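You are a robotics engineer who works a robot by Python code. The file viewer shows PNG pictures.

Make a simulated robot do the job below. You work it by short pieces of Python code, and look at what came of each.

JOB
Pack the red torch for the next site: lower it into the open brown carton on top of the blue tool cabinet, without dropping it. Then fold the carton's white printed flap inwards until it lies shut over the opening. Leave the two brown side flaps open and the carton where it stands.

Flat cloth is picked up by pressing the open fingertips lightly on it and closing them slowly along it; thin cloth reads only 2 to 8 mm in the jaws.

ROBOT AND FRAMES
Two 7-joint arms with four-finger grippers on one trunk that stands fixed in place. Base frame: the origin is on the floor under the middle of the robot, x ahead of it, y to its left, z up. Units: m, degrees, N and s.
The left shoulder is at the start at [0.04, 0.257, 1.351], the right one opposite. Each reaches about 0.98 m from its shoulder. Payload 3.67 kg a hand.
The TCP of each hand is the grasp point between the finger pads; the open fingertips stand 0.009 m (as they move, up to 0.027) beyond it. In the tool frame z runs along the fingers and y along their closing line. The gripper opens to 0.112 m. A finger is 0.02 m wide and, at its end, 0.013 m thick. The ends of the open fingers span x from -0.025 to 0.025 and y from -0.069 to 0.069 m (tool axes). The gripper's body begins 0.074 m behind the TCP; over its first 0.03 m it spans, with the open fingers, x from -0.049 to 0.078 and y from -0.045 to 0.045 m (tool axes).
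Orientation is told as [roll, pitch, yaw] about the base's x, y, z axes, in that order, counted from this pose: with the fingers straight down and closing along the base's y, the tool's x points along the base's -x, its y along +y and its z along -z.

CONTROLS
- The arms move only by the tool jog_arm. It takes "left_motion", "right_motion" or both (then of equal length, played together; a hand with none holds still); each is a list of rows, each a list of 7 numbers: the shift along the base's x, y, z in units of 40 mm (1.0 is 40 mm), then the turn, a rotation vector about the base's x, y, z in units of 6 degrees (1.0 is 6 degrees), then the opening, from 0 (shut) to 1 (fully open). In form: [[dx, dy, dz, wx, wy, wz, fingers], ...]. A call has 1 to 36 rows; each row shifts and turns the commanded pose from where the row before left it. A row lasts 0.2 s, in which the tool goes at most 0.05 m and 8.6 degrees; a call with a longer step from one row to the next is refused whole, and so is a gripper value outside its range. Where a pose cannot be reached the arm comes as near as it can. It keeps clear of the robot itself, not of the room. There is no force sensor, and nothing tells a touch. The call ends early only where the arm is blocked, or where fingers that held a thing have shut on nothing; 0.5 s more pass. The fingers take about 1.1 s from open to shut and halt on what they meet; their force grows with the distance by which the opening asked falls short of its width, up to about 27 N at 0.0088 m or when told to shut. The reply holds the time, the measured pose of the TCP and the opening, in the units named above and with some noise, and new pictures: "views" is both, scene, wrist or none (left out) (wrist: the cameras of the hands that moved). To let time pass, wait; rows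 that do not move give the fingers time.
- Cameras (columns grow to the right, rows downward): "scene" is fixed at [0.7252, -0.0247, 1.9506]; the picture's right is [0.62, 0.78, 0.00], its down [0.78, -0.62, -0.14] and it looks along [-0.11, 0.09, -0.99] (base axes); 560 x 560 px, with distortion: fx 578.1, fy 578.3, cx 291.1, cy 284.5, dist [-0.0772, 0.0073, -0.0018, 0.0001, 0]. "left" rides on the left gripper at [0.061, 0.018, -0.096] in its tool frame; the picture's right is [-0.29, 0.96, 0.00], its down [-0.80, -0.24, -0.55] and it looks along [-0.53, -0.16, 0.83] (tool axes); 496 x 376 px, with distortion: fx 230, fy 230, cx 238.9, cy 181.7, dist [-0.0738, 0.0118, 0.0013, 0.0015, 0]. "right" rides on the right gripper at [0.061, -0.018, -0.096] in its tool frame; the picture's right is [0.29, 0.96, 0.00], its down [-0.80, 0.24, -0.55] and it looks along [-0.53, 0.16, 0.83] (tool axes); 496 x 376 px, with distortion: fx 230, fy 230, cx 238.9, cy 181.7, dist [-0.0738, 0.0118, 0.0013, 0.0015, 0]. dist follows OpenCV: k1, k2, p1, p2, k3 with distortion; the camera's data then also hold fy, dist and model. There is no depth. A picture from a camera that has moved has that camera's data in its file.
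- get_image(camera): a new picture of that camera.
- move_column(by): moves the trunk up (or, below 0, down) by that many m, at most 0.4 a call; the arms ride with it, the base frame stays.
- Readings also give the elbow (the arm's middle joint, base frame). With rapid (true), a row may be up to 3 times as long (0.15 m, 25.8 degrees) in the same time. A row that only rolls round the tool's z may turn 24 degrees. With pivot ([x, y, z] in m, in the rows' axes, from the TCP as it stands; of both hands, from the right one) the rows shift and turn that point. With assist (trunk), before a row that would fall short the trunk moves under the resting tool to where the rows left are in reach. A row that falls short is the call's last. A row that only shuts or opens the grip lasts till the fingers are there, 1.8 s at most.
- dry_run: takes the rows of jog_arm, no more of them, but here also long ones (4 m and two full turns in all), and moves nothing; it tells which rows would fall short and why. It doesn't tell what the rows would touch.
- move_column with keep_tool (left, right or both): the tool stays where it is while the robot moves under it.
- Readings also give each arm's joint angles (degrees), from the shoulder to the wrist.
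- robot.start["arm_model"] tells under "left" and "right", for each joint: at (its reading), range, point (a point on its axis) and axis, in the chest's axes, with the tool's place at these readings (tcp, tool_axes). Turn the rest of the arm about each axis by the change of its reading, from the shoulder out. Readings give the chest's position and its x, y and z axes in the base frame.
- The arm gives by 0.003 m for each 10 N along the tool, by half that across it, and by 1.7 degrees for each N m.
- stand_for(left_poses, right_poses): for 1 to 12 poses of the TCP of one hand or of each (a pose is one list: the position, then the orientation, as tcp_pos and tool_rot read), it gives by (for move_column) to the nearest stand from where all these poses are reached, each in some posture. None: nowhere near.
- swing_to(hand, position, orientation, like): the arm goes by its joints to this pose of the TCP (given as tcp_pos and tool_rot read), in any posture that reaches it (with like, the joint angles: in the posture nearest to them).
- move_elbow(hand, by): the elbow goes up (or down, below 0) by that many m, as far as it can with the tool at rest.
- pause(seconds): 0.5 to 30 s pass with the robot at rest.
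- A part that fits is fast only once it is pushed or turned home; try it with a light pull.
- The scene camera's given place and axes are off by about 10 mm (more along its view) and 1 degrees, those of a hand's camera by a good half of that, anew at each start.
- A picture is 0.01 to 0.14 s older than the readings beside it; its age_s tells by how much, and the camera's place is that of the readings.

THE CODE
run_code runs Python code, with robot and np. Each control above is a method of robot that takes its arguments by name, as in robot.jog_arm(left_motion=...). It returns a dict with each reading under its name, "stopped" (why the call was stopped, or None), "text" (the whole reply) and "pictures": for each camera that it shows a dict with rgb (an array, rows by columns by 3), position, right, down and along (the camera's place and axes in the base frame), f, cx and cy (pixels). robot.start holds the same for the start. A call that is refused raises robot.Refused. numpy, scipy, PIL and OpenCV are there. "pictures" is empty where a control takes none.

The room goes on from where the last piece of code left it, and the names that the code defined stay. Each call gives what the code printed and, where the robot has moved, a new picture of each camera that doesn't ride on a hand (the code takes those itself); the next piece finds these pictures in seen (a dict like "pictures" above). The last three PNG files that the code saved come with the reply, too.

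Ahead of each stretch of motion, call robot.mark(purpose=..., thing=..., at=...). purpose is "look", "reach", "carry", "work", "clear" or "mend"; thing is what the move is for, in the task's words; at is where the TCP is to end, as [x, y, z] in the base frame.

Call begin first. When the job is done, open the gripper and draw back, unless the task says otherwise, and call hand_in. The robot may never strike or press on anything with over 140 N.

Request:
begin()

```text
The code runs in /workdir/runs/start0.
time_s: 0.0
left_tcp_pos: [0.4773, 0.1711, 1.3107]
left_tool_rot: [-0.1, 0.1, 0.0]
left_finger_gap: 0.1118
left_joint angles: [93.0, 47.6, -67.2, 111.6, 101.6, -112.2, 66.7]
left_elbow: [0.2956, 0.4966, 1.3771]
right_tcp_pos: [0.4382, -0.1546, 1.0069]
right_tool_rot: [0.0, 0.1, -0.1]
right_finger_gap: 0.1121
right_joint angles: [23.0, 32.8, -36.0, 122.0, 44.4, -115.3, 51.4]
right_elbow: [0.1808, -0.4277, 1.0805]
trunk travel left (down, up): [-0.471, 0.042]
chest position: [0.0061, 0.0011, 1.3505]
chest axes: [[1.0, 0.0, -0.0041], [0.0, 1.0, -0.0002], [0.0041, 0.0002, 1.0]]
at 0 s; pictures: scene
```

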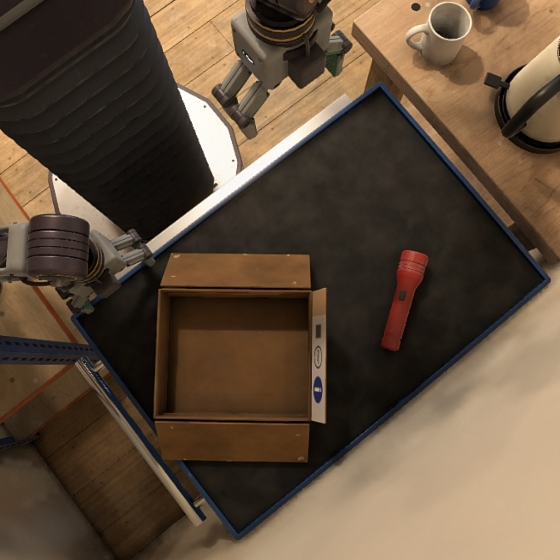

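```python
import cv2, json
from PIL import Image
s=robot.start
for k,v in s.items():
    if k not in ('pictures',): print(k, v)
P={}
for c in ['scene','left','right']:
    r=robot.get_image(camera=c)
    p=r['pictures'][c]; P[c]=p
    print(c,{k:v for k,v in p.items() if k!='rgb'})
    Image.fromarray(p['rgb']).resize((p['rgb'].shape[1]*2,p['rgb'].shape[0]*2),Image.LANCZOS).save(c+'.png')
```

```text
stopped None
text time_s: 0.0
left_tcp_pos: [0.4773, 0.1711, 1.3107]
left_tool_rot: [-0.1, 0.1, 0.0]
left_finger_gap: 0.1118
left_joint angles: [93.0, 47.6, -67.2, 111.6, 101.6, -112.2, 66.7]
left_elbow: [0.2956, 0.4966, 1.3771]
right_tcp_pos: [0.4382, -0.1546, 1.0069]
right_tool_rot: [0.0, 0.1, -0.1]
right_finger_gap: 0.1121
right_joint angles: [23.0, 32.8, -36.0, 122.0, 44.4, -115.3, 51.4]
right_elbow: [0.1808, -0.4277, 1.0805]
trunk travel left (down, up): [-0.471, 0.042]
chest position: [0.0061, 0.0011, 1.3505]
chest axes: [[1.0, 0.0, -0.0041], [0.0, 1.0, -0.0002], [0.0041, 0.0002, 1.0]]
time_s 0.0
left_tcp_pos [0.4773, 0.1711, 1.3107]
left_tool_rot [-0.1, 0.1, 0.0]
left_finger_gap 0.1118
left_joint angles [93.0, 47.6, -67.2, 111.6, 101.6, -112.2, 66.7]
left_elbow [0.2956, 0.4966, 1.3771]
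right_tcp_pos [0.4382, -0.1546, 1.0069]
right_tool_rot [0.0, 0.1, -0.1]
right_finger_gap 0.1121
right_joint angles [23.0, 32.8, -36.0, 122.0, 44.4, -115.3, 51.4]
right_elbow [0.1808, -0.4277, 1.0805]
trunk travel left (down, up) [-0.471, 0.042]
chest position [0.0061, 0.0011, 1.3505]
chest axes [[1.0, 0.0, -0.0041], [0.0, 1.0, -0.0002], [0.0041, 0.0002, 1.0]]
arm_model {'left': {'at': [92.95, 47.62, -67.21, 111.64, 101.61, -112.15, 66.75], 'range': [[-66.0, 170.0], [-23.0, 147.0], [-147.0, 147.0], [2.0, 144.0], [-164.0, 164.0], [-115.0, 115.0], [-172.0, 172.0]], 'point': [[0.0344, 0.1808, 0.0011], [0.0344, 0.2562, 0.0011], [0.1054, 0.3341, 0.0051], [0.2923, 0.4957, 0.0281], [0.3669, 0.4018, 0.083], [0.4657, 0.1709, 0.1864], [0.466, 0.1708, 0.1314]], 'axis': [[0.0, -1.0, -0.0002], [-0.0556, -0.0002, 0.9985], [-0.673, -0.7387, -0.0377], [0.337, -0.2609, -0.9046], [-0.3637, 0.8501, -0.3807], [-0.9185, -0.3954, -0.0056], [-0.0067, 0.0014, 1.0]], 'slides': [False, False, False, False, False, False, False], 'tcp': [0.4672, 0.1706, -0.0351], 'tool_axes': [[-1.0, -0.0007, -0.0067], [-0.0007, 1.0, -0.0014], [0.0067, -0.0014, -1.0]]}, 'right': {'at': [23.04, 32.83, -36.03, 121.96, 44.39, -115.28, 51.36], 'range': [[-66.0, 170.0], [-23.0, 147.0], [-147.0, 147.0], [2.0, 144.0], [-164.0, 164.0], [-115.0, 115.0], [-172.0, 172.0]], 'point': [[0.0344, -0.1814, 0.001], [0.0344, -0.2569, 0.001], [0.0694, -0.314, -0.0804], [0.1792, -0.4313, -0.2695], [0.275, -0.3475, -0.2351], [0.4275, -0.1556, -0.1179], [0.4279, -0.1556, -0.1729]], 'axis': [[0.0, -1.0, -0.0002], [-0.9186, 0.0001, -0.3952], [0.3321, -0.5419, -0.772], [0.3671, -0.6797, 0.635], [0.5615, 0.7062, 0.4313], [0.7811, -0.6244, 0.0055], [0.0072, 0.0003, -1.0]], 'slides': [False, False, False, False, False, False, False], 'tcp': [0.4291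, -0.1555, -0.3394], 'tool_axes': [[-1.0, -0.0001, -0.0072], [-0.0001, 1.0, 0.0003], [0.0072, 0.0003, -1.0]]}}
scene {'position': array([ 0.7252, -0.0247,  1.9506]), 'right': array([0.621 , 0.7838, 0.    ]), 'down': array([ 0.7764, -0.6152, -0.1369]), 'along': array([-0.1073,  0.085 , -0.9906]), 'f': 578.1, 'cx': 291.1, 'cy': 284.5, 'fy': 578.3, 'dist': array([-0.0772,  0.0073, -0.0018,  0.0001,  0.    ]), 'model': 'radial', 'age_s': 0.104}
left {'position': array([0.4183, 0.1907, 1.4067]), 'right': array([ 2.883e-01,  9.575e-01, -4.000e-04]), 'down': array([ 0.7966, -0.2395,  0.555 ]), 'along': array([ 0.5314, -0.1604, -0.8318]), 'f': 230.0, 'cx': 238.9, 'cy': 181.7, 'fy': 230.0, 'dist': array([-0.0738,  0.0118,  0.0013,  0.0015,  0.    ]), 'model': 'radial', 'age_s': 0.115}
right {'position': array([ 0.3763, -0.1731,  1.1041]), 'right': array([-0.2902,  0.957 ,  0.001 ]), 'down': array([0.7974, 0.2412, 0.5532]), 'along': array([ 0.5292,  0.1614, -0.8331]), 'f': 230.0, 'cx': 238.9, 'cy': 181.7, 'fy': 230.0, 'dist': array([-0.0738,  0.0118,  0.0013,  0.0015,  0.    ]), 'model': 'radial', 'age_s': 0.102}
at 0 s; pictures: scene.png, left.png, right.png
```

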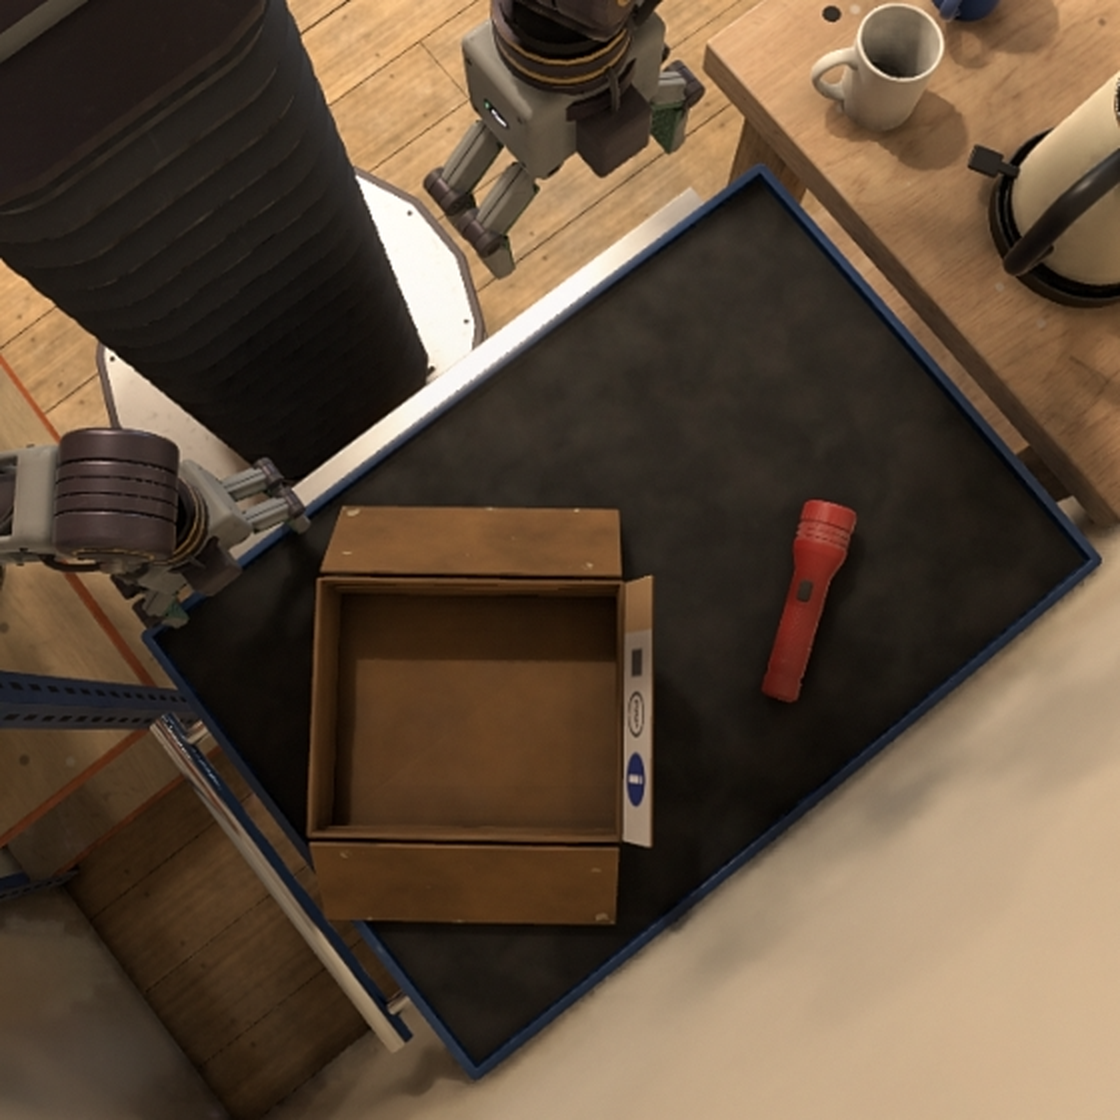

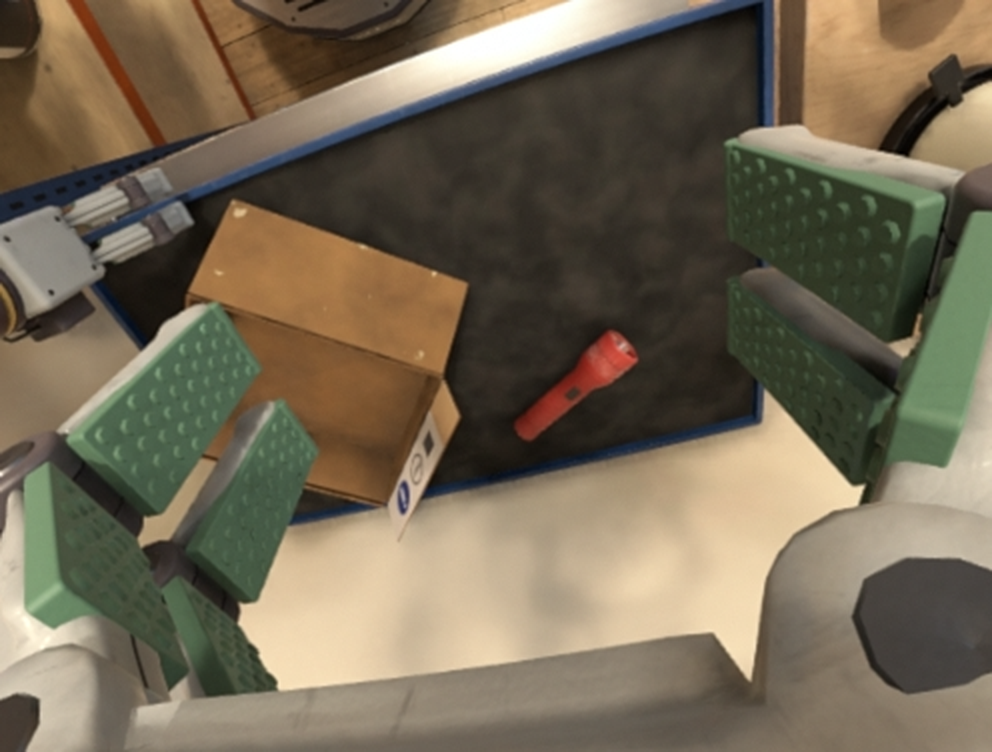

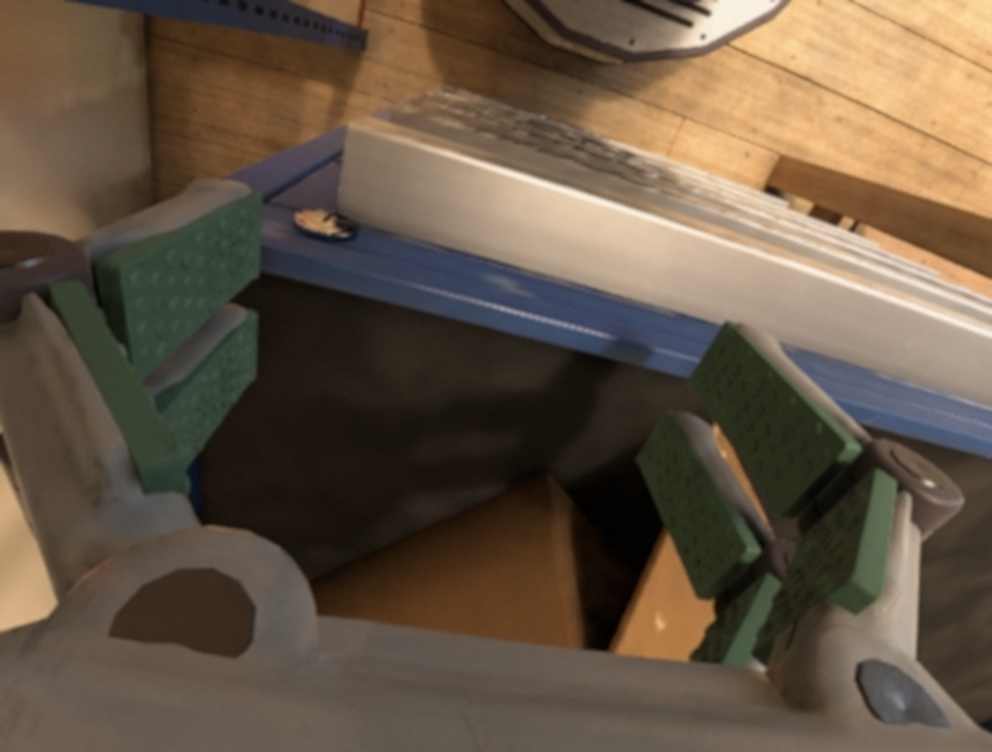

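```python
from scipy.spatial.transform import Rotation as Rot
from PIL import ImageDraw
def Kof(p): return np.array([[p['f'],0,p['cx']],[0,p['fy'],p['cy']],[0,0,1.]])
def Rof(p): return np.stack([p['right'],p['down'],p['along']],1)
def ray(p,uv):
    n=cv2.undistortPointsIter(np.array([[uv]],float),Kof(p),np.array(p['dist']),None,None,(3,50,1e-9))[0,0]
    d=Rof(p)@np.array([n[0],n[1],1.]); return np.array(p['position']),d/np.linalg.norm(d)
def onz(p,uv,z):
    o,d=ray(p,uv); return o+d*(z-o[2])/d[2]
def proj(p,X):
    X=np.atleast_2d(np.array(X,float)); c=(X-p['position'])@Rof(p)
    return cv2.projectPoints(c,np.zeros(3),np.zeros(3),Kof(p),np.array(p['dist']))[0][:,0]
def tri(obs):
    A=np.zeros((3,3));b=np.zeros(3);rs=[ray(p,uv) for p,uv in obs]
    for o,d in rs:
        M=np.eye(3)-np.outer(d,d);A+=M;b+=M@o
    X=np.linalg.solve(A,b)
    return X,[round(float(np.linalg.norm(np.cross(X-o,d))),4) for o,d in rs]
def crop(p,box,name,sc=5,step=10,pts=None,gain=1):
    x0,y0,x1,y1=box
    a=p['rgb'][y0:y1,x0:x1]
    if gain!=1: a=(255*(a/255.)**(1/gain)).astype(np.uint8)
    im=Image.fromarray(a).resize(((x1-x0)*sc,(y1-y0)*sc),Image.BICUBIC)
    d=ImageDraw.Draw(im)
    for x in range((x0+step-1)//step*step,x1,step):
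        X=(x-x0+.5)*sc; d.line([X,0,X,8],fill='yellow'); d.text((X-8,9),str(x),fill='yellow')
    for y in range((y0+step-1)//step*step,y1,step):
        Y=(y-y0+.5)*sc; d.line([0,Y,8,Y],fill='yellow'); d.text((9,Y-5),str(y),fill='yellow')
    for x in range((x0+step-1)//step*step,x1,step):
        for y in range((y0+step-1)//step*step,y1,step):
            X=(x-x0+.5)*sc;Y=(y-y0+.5)*sc; d.point([X,Y],fill='cyan')
    if pts is not None:
        for u,v in pts:
            X=(u-x0+.5)*sc;Y=(v-y0+.5)*sc; d.ellipse([X-3,Y-3,X+3,Y+3],outline='lime')
    im.save(name)
crop(P['scene'],(135,240,345,475),'a.png',5,gain=1.3)
crop(P['left'],(80,90,250,280),'b.png',6)
crop(P['scene'],(360,235,450,365),'c.png',8)
```

```text
at 0 s; pictures: a.png, b.png, c.png
```

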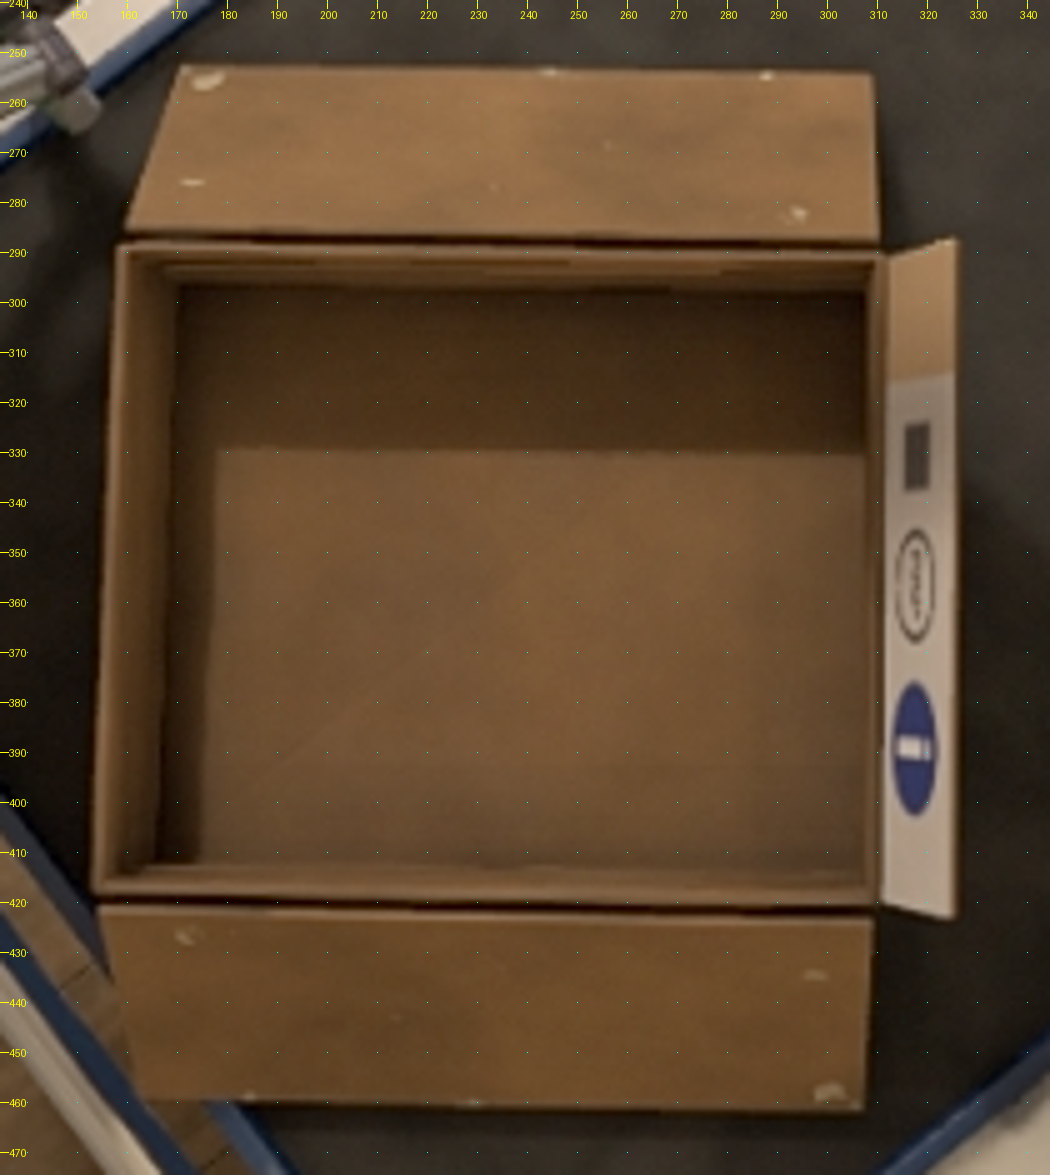

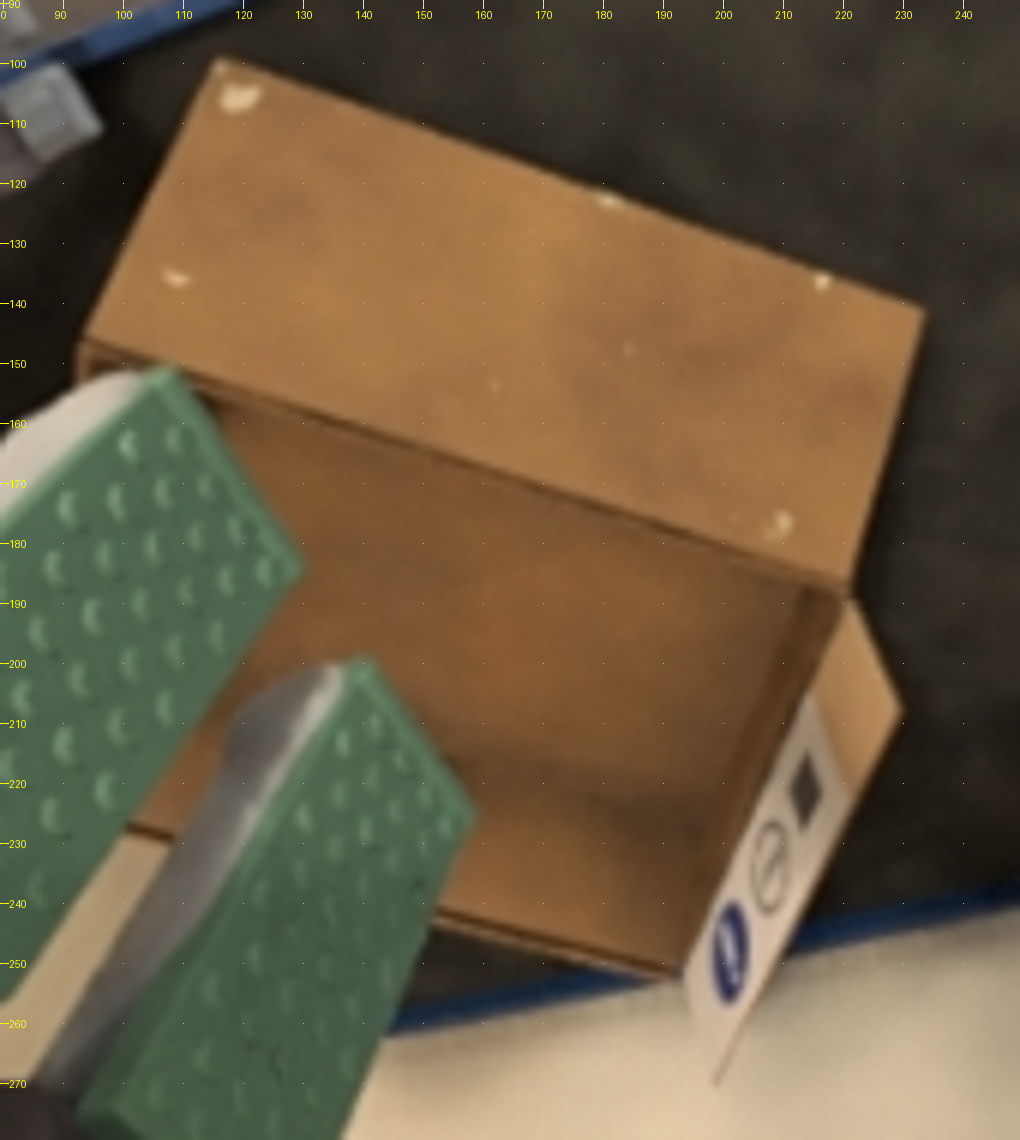

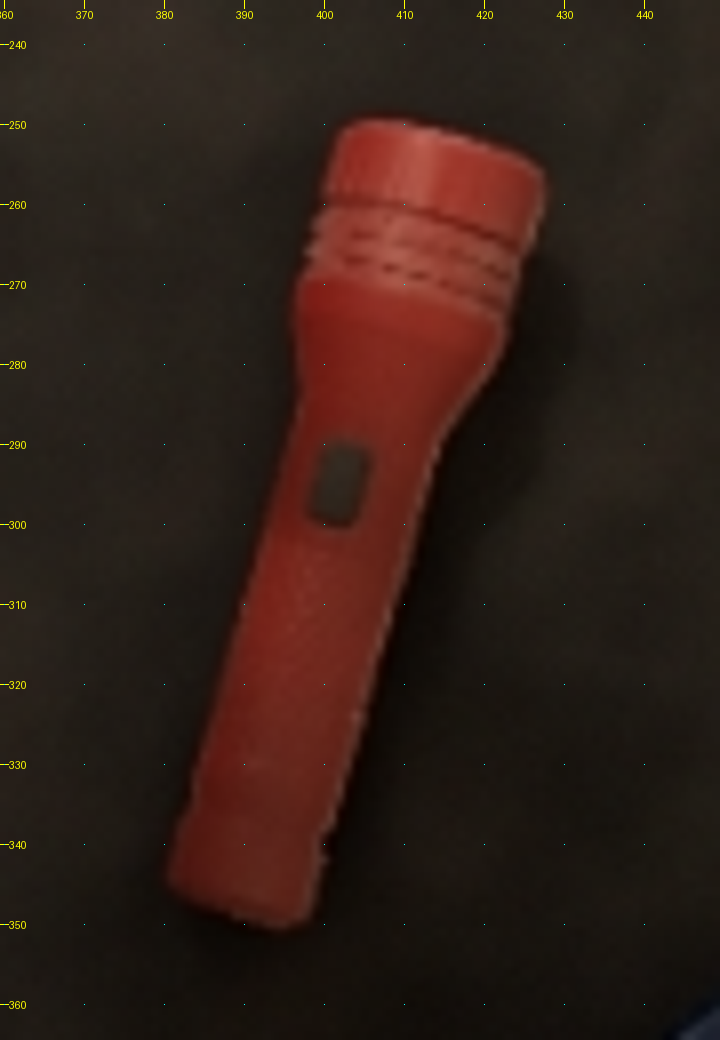

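```python
crop(P['left'],(245,150,400,235),'a.png',7)
crop(P['left'],(330,0,420,60),'b.png',8)
crop(P['right'],(90,40,400,350),'c.png',4,step=20,gain=1.5)
S,L=P['scene'],P['left']
pairs={'flapN out R':((170.6,252.6),(115.5,99)),'flapN out L':((309,254.3),(233.7,141)),'flapN hinge R':((159.5,285.5),(93.3,145.5)),'flapN hinge L':((310.3,288),(221,186.5)),
'spot1':((175.8,255.7),(119.3,105.7)),'spot2':((173,276),(108.7,135.7)),'spot3':((294.3,282),(210,176.5)),'spot4':((288,254.8),(216.5,136.3)),'spot5':((244.3,253.8),(181,123)),
'W top near':((326,287.3),(230,208)),'W top far':((325.7,423),(198.5,270.5)),'W hinge near':((312,290.7),(221,189)),'W hinge far':((311,420),(193.3,252)),
'qr':((318,331),(213.6,221.5)),'blue':((317.5,389.3),(201.3,248.3)),'ring':((317.5,356.5),(207.8,234.3)),
'switch':((402,295),(286.6,197.5)),'cab far left':((549.5,279.5),(381,211))}
for k,(a,b) in pairs.items():
    X,e=tri([(S,a),(L,b)]);print(k,X.round(4),e)
```

```text
flapN out R [ 0.4473 -0.0679  0.9654] [0.0033, 0.0033]
flapN out L [0.5983 0.1207 0.965 ] [0.0042, 0.0042]
flapN hinge R [ 0.5002 -0.1104  1.0392] [0.0035, 0.0035]
flapN hinge L [0.6521 0.0785 1.0378] [0.005, 0.005]
spot1 [ 0.4599 -0.0635  0.9733] [0.0037, 0.0037]
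spot2 [ 0.4968 -0.0853  1.0204] [0.0036, 0.0036]
spot3 [0.628  0.0645 1.0314] [0.0044, 0.0044]
spot4 [0.577  0.091  0.9677] [0.004, 0.004]
spot5 [0.5293 0.0328 0.9669] [0.0044, 0.0044]
W top near [0.6699 0.0927 1.0872] [0.0052, 0.0052]
W top far [ 0.8265 -0.034   1.0874] [0.005, 0.005]
W hinge near [0.6571 0.0773 1.0392] [0.0045, 0.0045]
W hinge far [ 0.8142 -0.0497  1.0406] [0.005, 0.005]
qr [0.7134 0.0432 1.0635] [0.0047, 0.0047]
blue [ 0.7823 -0.0124  1.0637] [0.0051, 0.0051]
ring [0.7435 0.0185 1.0646] [0.0051, 0.0051]
switch [0.7519 0.197  0.9941] [0.0055, 0.0055]
cab far left [0.8926 0.4261 0.9645] [0.0057, 0.0057]
at 0 s; pictures: a.png, b.png, c.png
```

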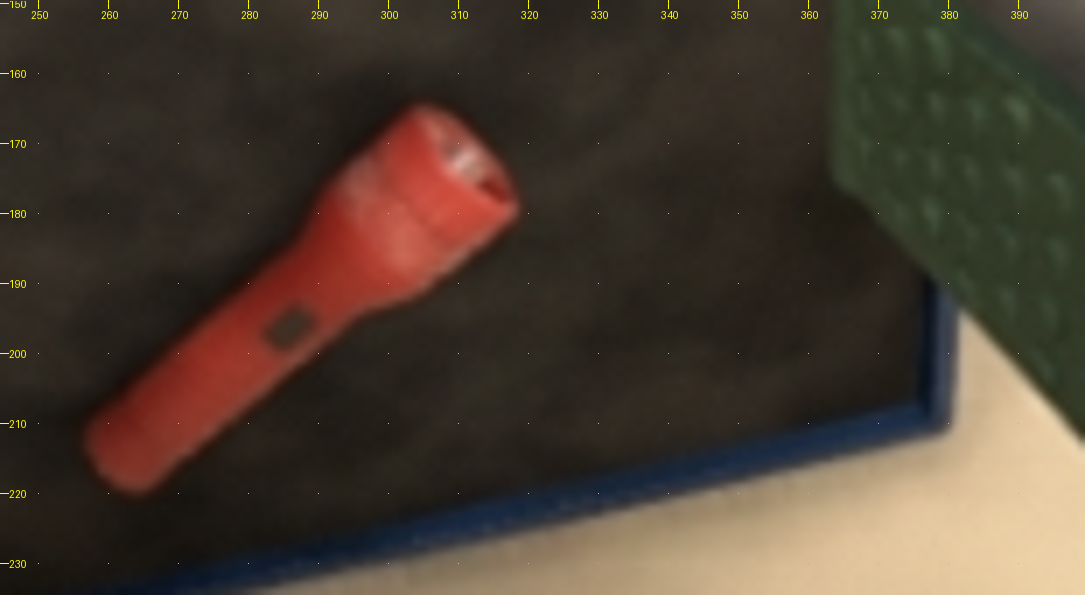

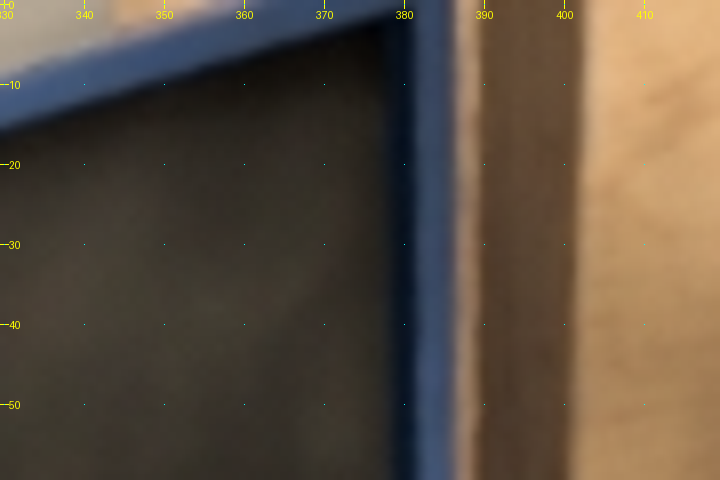

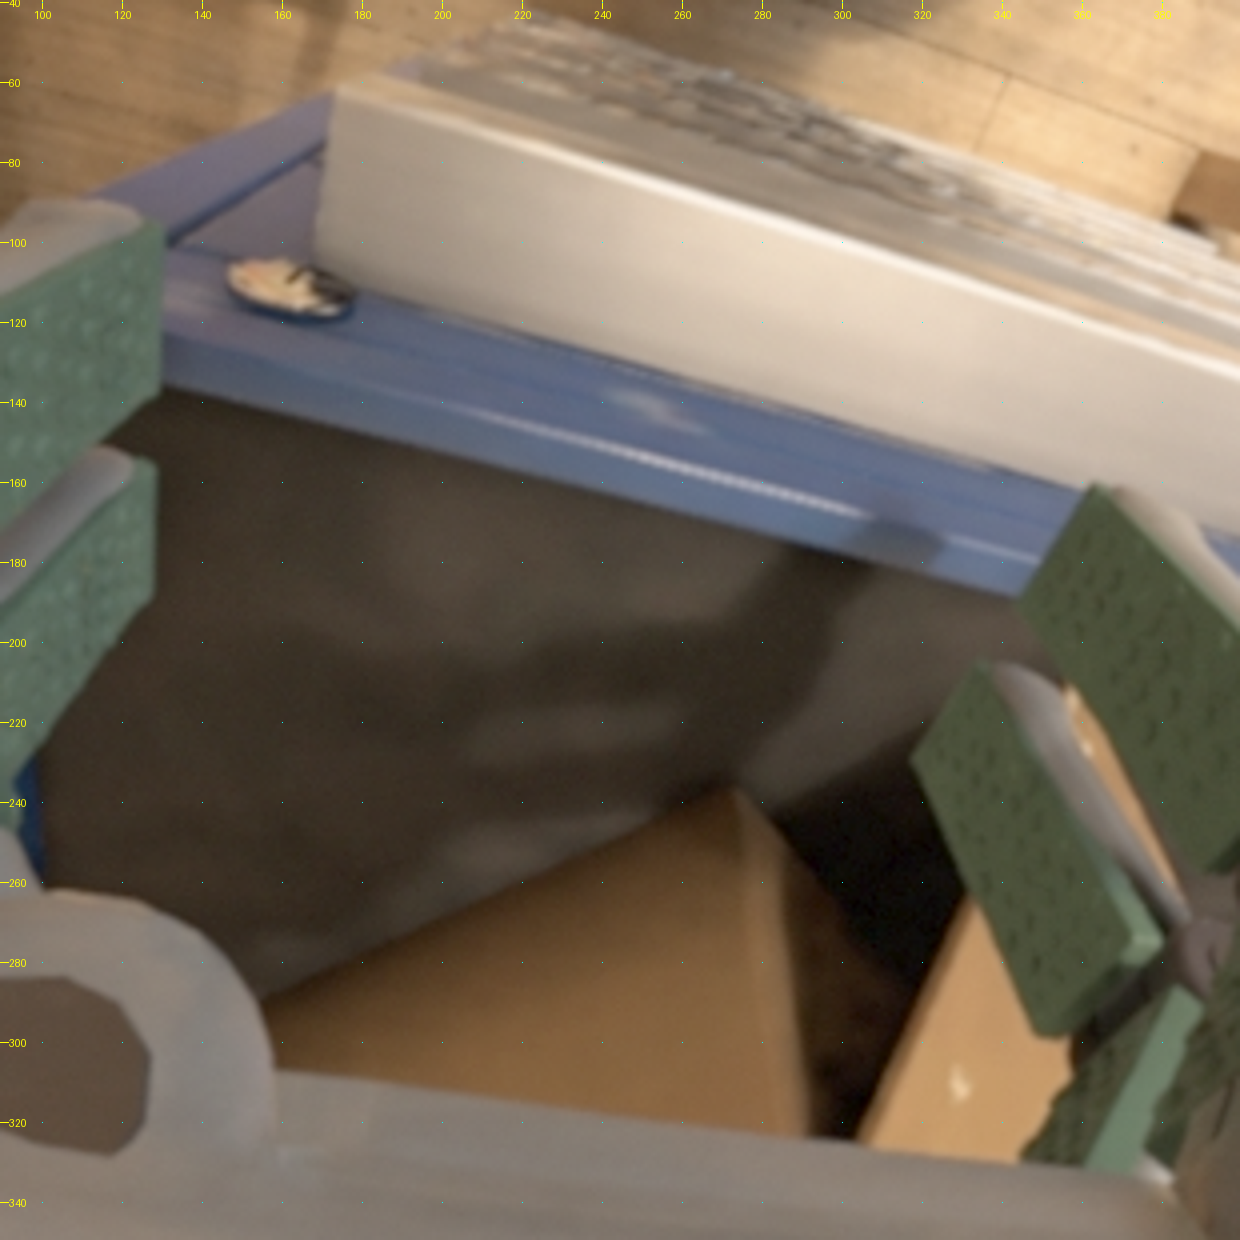

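```python
print('switch',tri([(S,(402,295)),(L,(285.7,196.5))]))
print('head',tri([(S,(415,253.5)),(L,(311.3,172))]))
print('tail',tri([(S,(389,347.3)),(L,(260.5,215.7))]))
for k,uv in {'cabFR':(237,540),'cabNR':(71,318),'cabNL':(380.5,82),'cabFL':(550,279.5)}.items(): print(k,onz(S,uv,0.965).round(4))
for k,uv in {'NR':(157.8,288),'NL':(311,290.3),'FL':(310,420.5),'FR':(153,418)}.items(): print(k,onz(S,uv,1.039).round(4))
Rr=P['right']
for z in (0.945,0.95,0.955,0.96): print(z,onz(Rr,(273.5,236.5),z).round(4),onz(Rr,(156,288.5),z).round(4))
print('spot2',tri([(Rr,(329.5,310.5)),(L,(108.7,135.7))]),tri([(Rr,(329.5,310.5)),(S,(173,276))]))
R0=np.diag([-1.,1,-1])
def rotof(rpy): return Rot.from_euler('xyz',rpy,degrees=True)
def mkrows(poses,start):
    # poses: list of (pos,Rot,open)
    rows=[];p0,r0=np.array(start[0],float),start[1]
    for p,r,g in poses:
        p=np.array(p,float)
        rows.append([*((p-p0)/0.04),*((r*r0.inv()).as_rotvec(degrees=True)/6),float(np.clip(g,0,1))]);p0,r0=p,r
    return [[float(x) for x in r] for r in rows]
def ease(n):
    t=np.arange(1,n+1)/n; return 0.5*t+0.5*(3*t*t-2*t**3)
def bez(pts,t):
    pts=[np.array(p,float) for p in pts]
    while len(pts)>1: pts=[a+(b-a)*t for a,b in zip(pts,pts[1:])]
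    return pts[0]
def slerp(r0,r1,t): return Rot.from_rotvec((r1*r0.inv()).as_rotvec()*t)*r0
def seg(pts,r0,r1,g0,g1,n): return [(bez(pts,t),slerp(r0,r1,t),g0+(g1-g0)*t) for t in ease(n)]
def cur(r): return np.array(r['left_tcp_pos']),rotof(r['left_tool_rot'])
def chk(rows):
    a=np.array(rows);print(len(rows),'max step',np.linalg.norm(a[:,:3],axis=1).max()*.04,np.linalg.norm(a[:,3:6],axis=1).max()*6)
st=cur(robot.start)
for yaw in (-90,-129,11):
    rows=mkrows([((0.762,0.187,1.10),rotof([0,0,-53]),.65),((0.762,0.187,0.975),rotof([0,0,-53]),.65),((0.762,0.187,1.14),rotof([0,0,-53]),.65),((0.655,-0.08,1.14),rotof([0,0,yaw]),.65),((0.655,-0.08,0.98),rotof([0,0,yaw]),.65)],st)
    print(yaw,robot.dry_run(left_motion=rows)['text'])
```

```text
switch (array([0.75177835, 0.19670915, 0.99058899]), [0.0044, 0.0044])
head (array([0.71060053, 0.26274295, 0.97981442]), [0.0043, 0.0043])
tail (array([0.80711966, 0.12593919, 0.97363122]), [0.004, 0.004])
cabFR [ 0.8966 -0.2744  0.965 ]
cabNR [ 0.4283 -0.2746  0.965 ]
cabNL [0.4274 0.4197 0.965 ]
cabFL [0.8932 0.4203 0.965 ]
NR [ 0.4987 -0.1169  1.039 ]
NL [0.6534 0.0725 1.039 ]
FL [ 0.8114 -0.0557  1.039 ]
FR [ 0.6575 -0.2454  1.039 ]
0.945 [ 0.5299 -0.0905  0.945 ] [ 0.6598 -0.1949  0.945 ]
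0.95 [ 0.525  -0.0931  0.95  ] [ 0.6509 -0.1942  0.95  ]
0.955 [ 0.5202 -0.0957  0.955 ] [ 0.642  -0.1935  0.955 ]
0.96 [ 0.5154 -0.0983  0.96  ] [ 0.6331 -0.1929  0.96  ]
spot2 (array([ 0.49797628, -0.07579986,  1.03146963]), [0.0011, 0.0011]) (array([ 0.49524053, -0.08357771,  1.03495841]), [0.0035, 0.0035])
-90 every row is in reach
-129 every row is in reach
11 every row is in reach
at 0 s; pictures: scene
```

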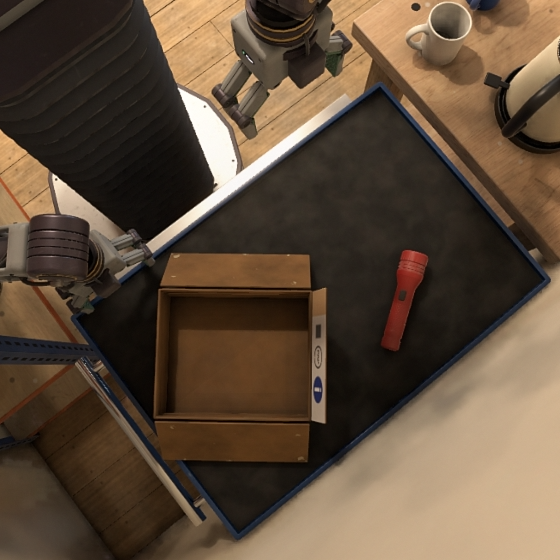

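```python
poses=seg([st[0],(0.74,0.19,1.25),(0.763,0.190,1.09)],st[1],rotof([0,0,-54.5]),1,0.75,14)
rows=mkrows(poses,st);chk(rows)
print(robot.dry_run(left_motion=rows)['text'])
robot.mark(purpose="reach",thing="red torch",at=[0.763,0.185,0.98])
r1=robot.jog_arm(left_motion=rows,views='both');print(r1['text'])
L1=r1['pictures']['left'];S1=r1['pictures']['scene']
crop(L1,(0,0,496,376),'a.png',3,step=20)
```

```text
14 max step 0.035340400407355144 4.846232738998447
every row is in reach
time_s: 4.1
left_tcp_pos: [0.7621, 0.1907, 1.0927]
left_tool_rot: [-0.1, 0.1, -54.5]
left_finger_gap: 0.0853
left_joint angles: [86.2, 18.4, -87.2, 44.5, 86.2, -88.5, -28.3]
left_elbow: [0.3846, 0.3354, 1.3316]
right_tcp_pos: [0.4378, -0.1548, 1.0065]
right_tool_rot: [0.0, 0.1, -0.1]
right_finger_gap: 0.1121
right_joint angles: [22.9, 32.9, -36.1, 122.1, 44.4, -115.2, 51.5]
right_elbow: [0.1795, -0.4341, 1.0816]
left joints allow a turn about the tool's z of: [140.0, -200.0]
trunk travel left (down, up): [-0.471, 0.042]
chest position: [0.0072, -0.0001, 1.3502]
chest axes: [[1.0, 0.0, -0.005], [0.0, 1.0, 0.0001], [0.005, -0.0001, 1.0]]
at 4 s; pictures: scene, a.png
```

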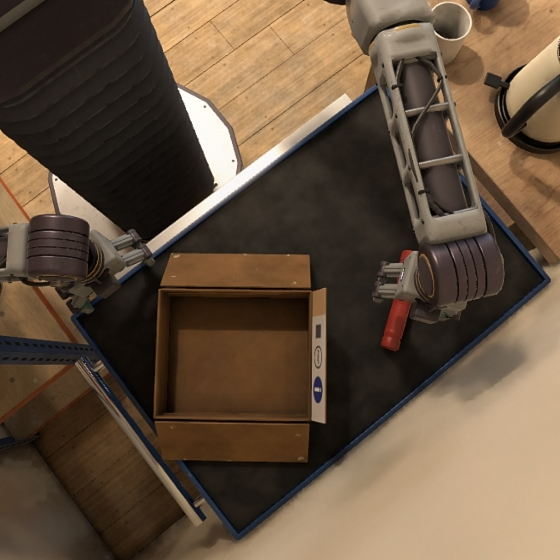

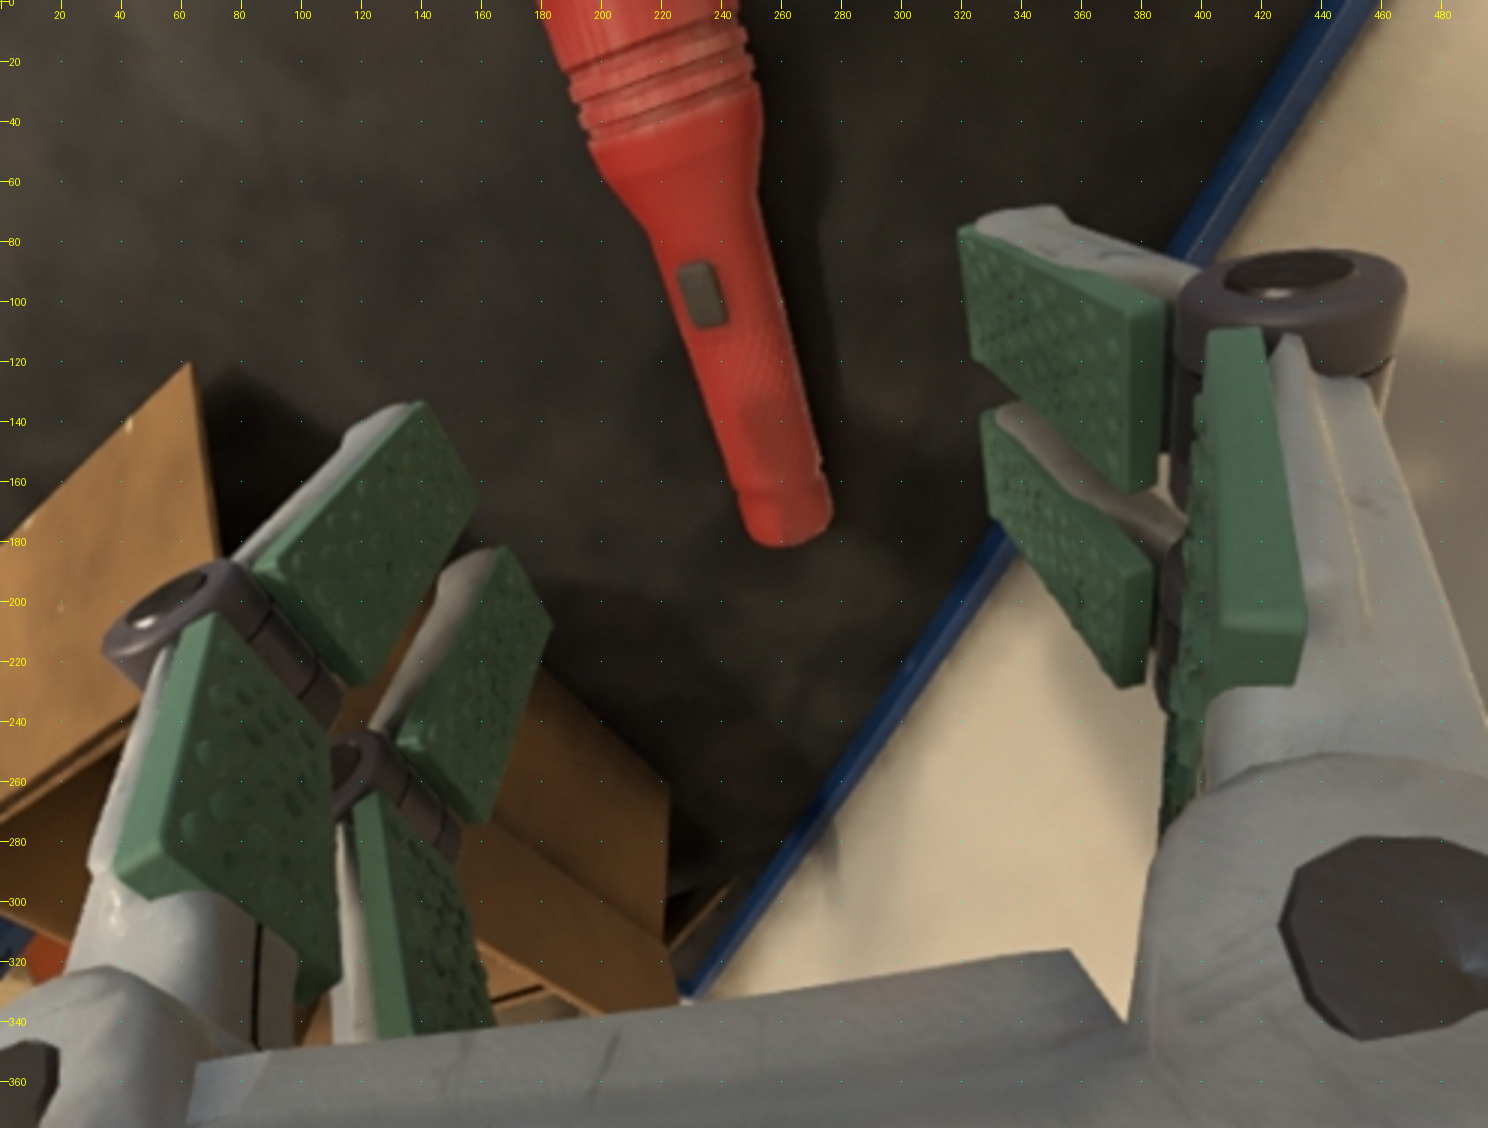

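```python
r1b=robot.get_image(camera='left');L1=r1b['pictures']['left'];print(r1b['text']);print({k:v for k,v in L1.items() if k!='rgb'})
crop(L1,(170,0,300,195),'a.png',6)
crop(L1,(0,110,130,320),'b.png',6,gain=1.3)
crop(L1,(140,200,290,350),'c.png',7,gain=1.8)
```

```text
taken
{'position': array([0.7413, 0.2496, 1.1893]), 'right': array([ 0.9458,  0.3247, -0.0023]), 'down': array([ 0.272 , -0.7884,  0.5518]), 'along': array([ 0.1774, -0.5225, -0.834 ]), 'f': 230.0, 'cx': 238.9, 'cy': 181.7, 'fy': 230.0, 'dist': array([-0.0738,  0.0118,  0.0013,  0.0015,  0.    ]), 'model': 'radial', 'age_s': 0.1}
at 4 s; pictures: a.png, b.png, c.png
```

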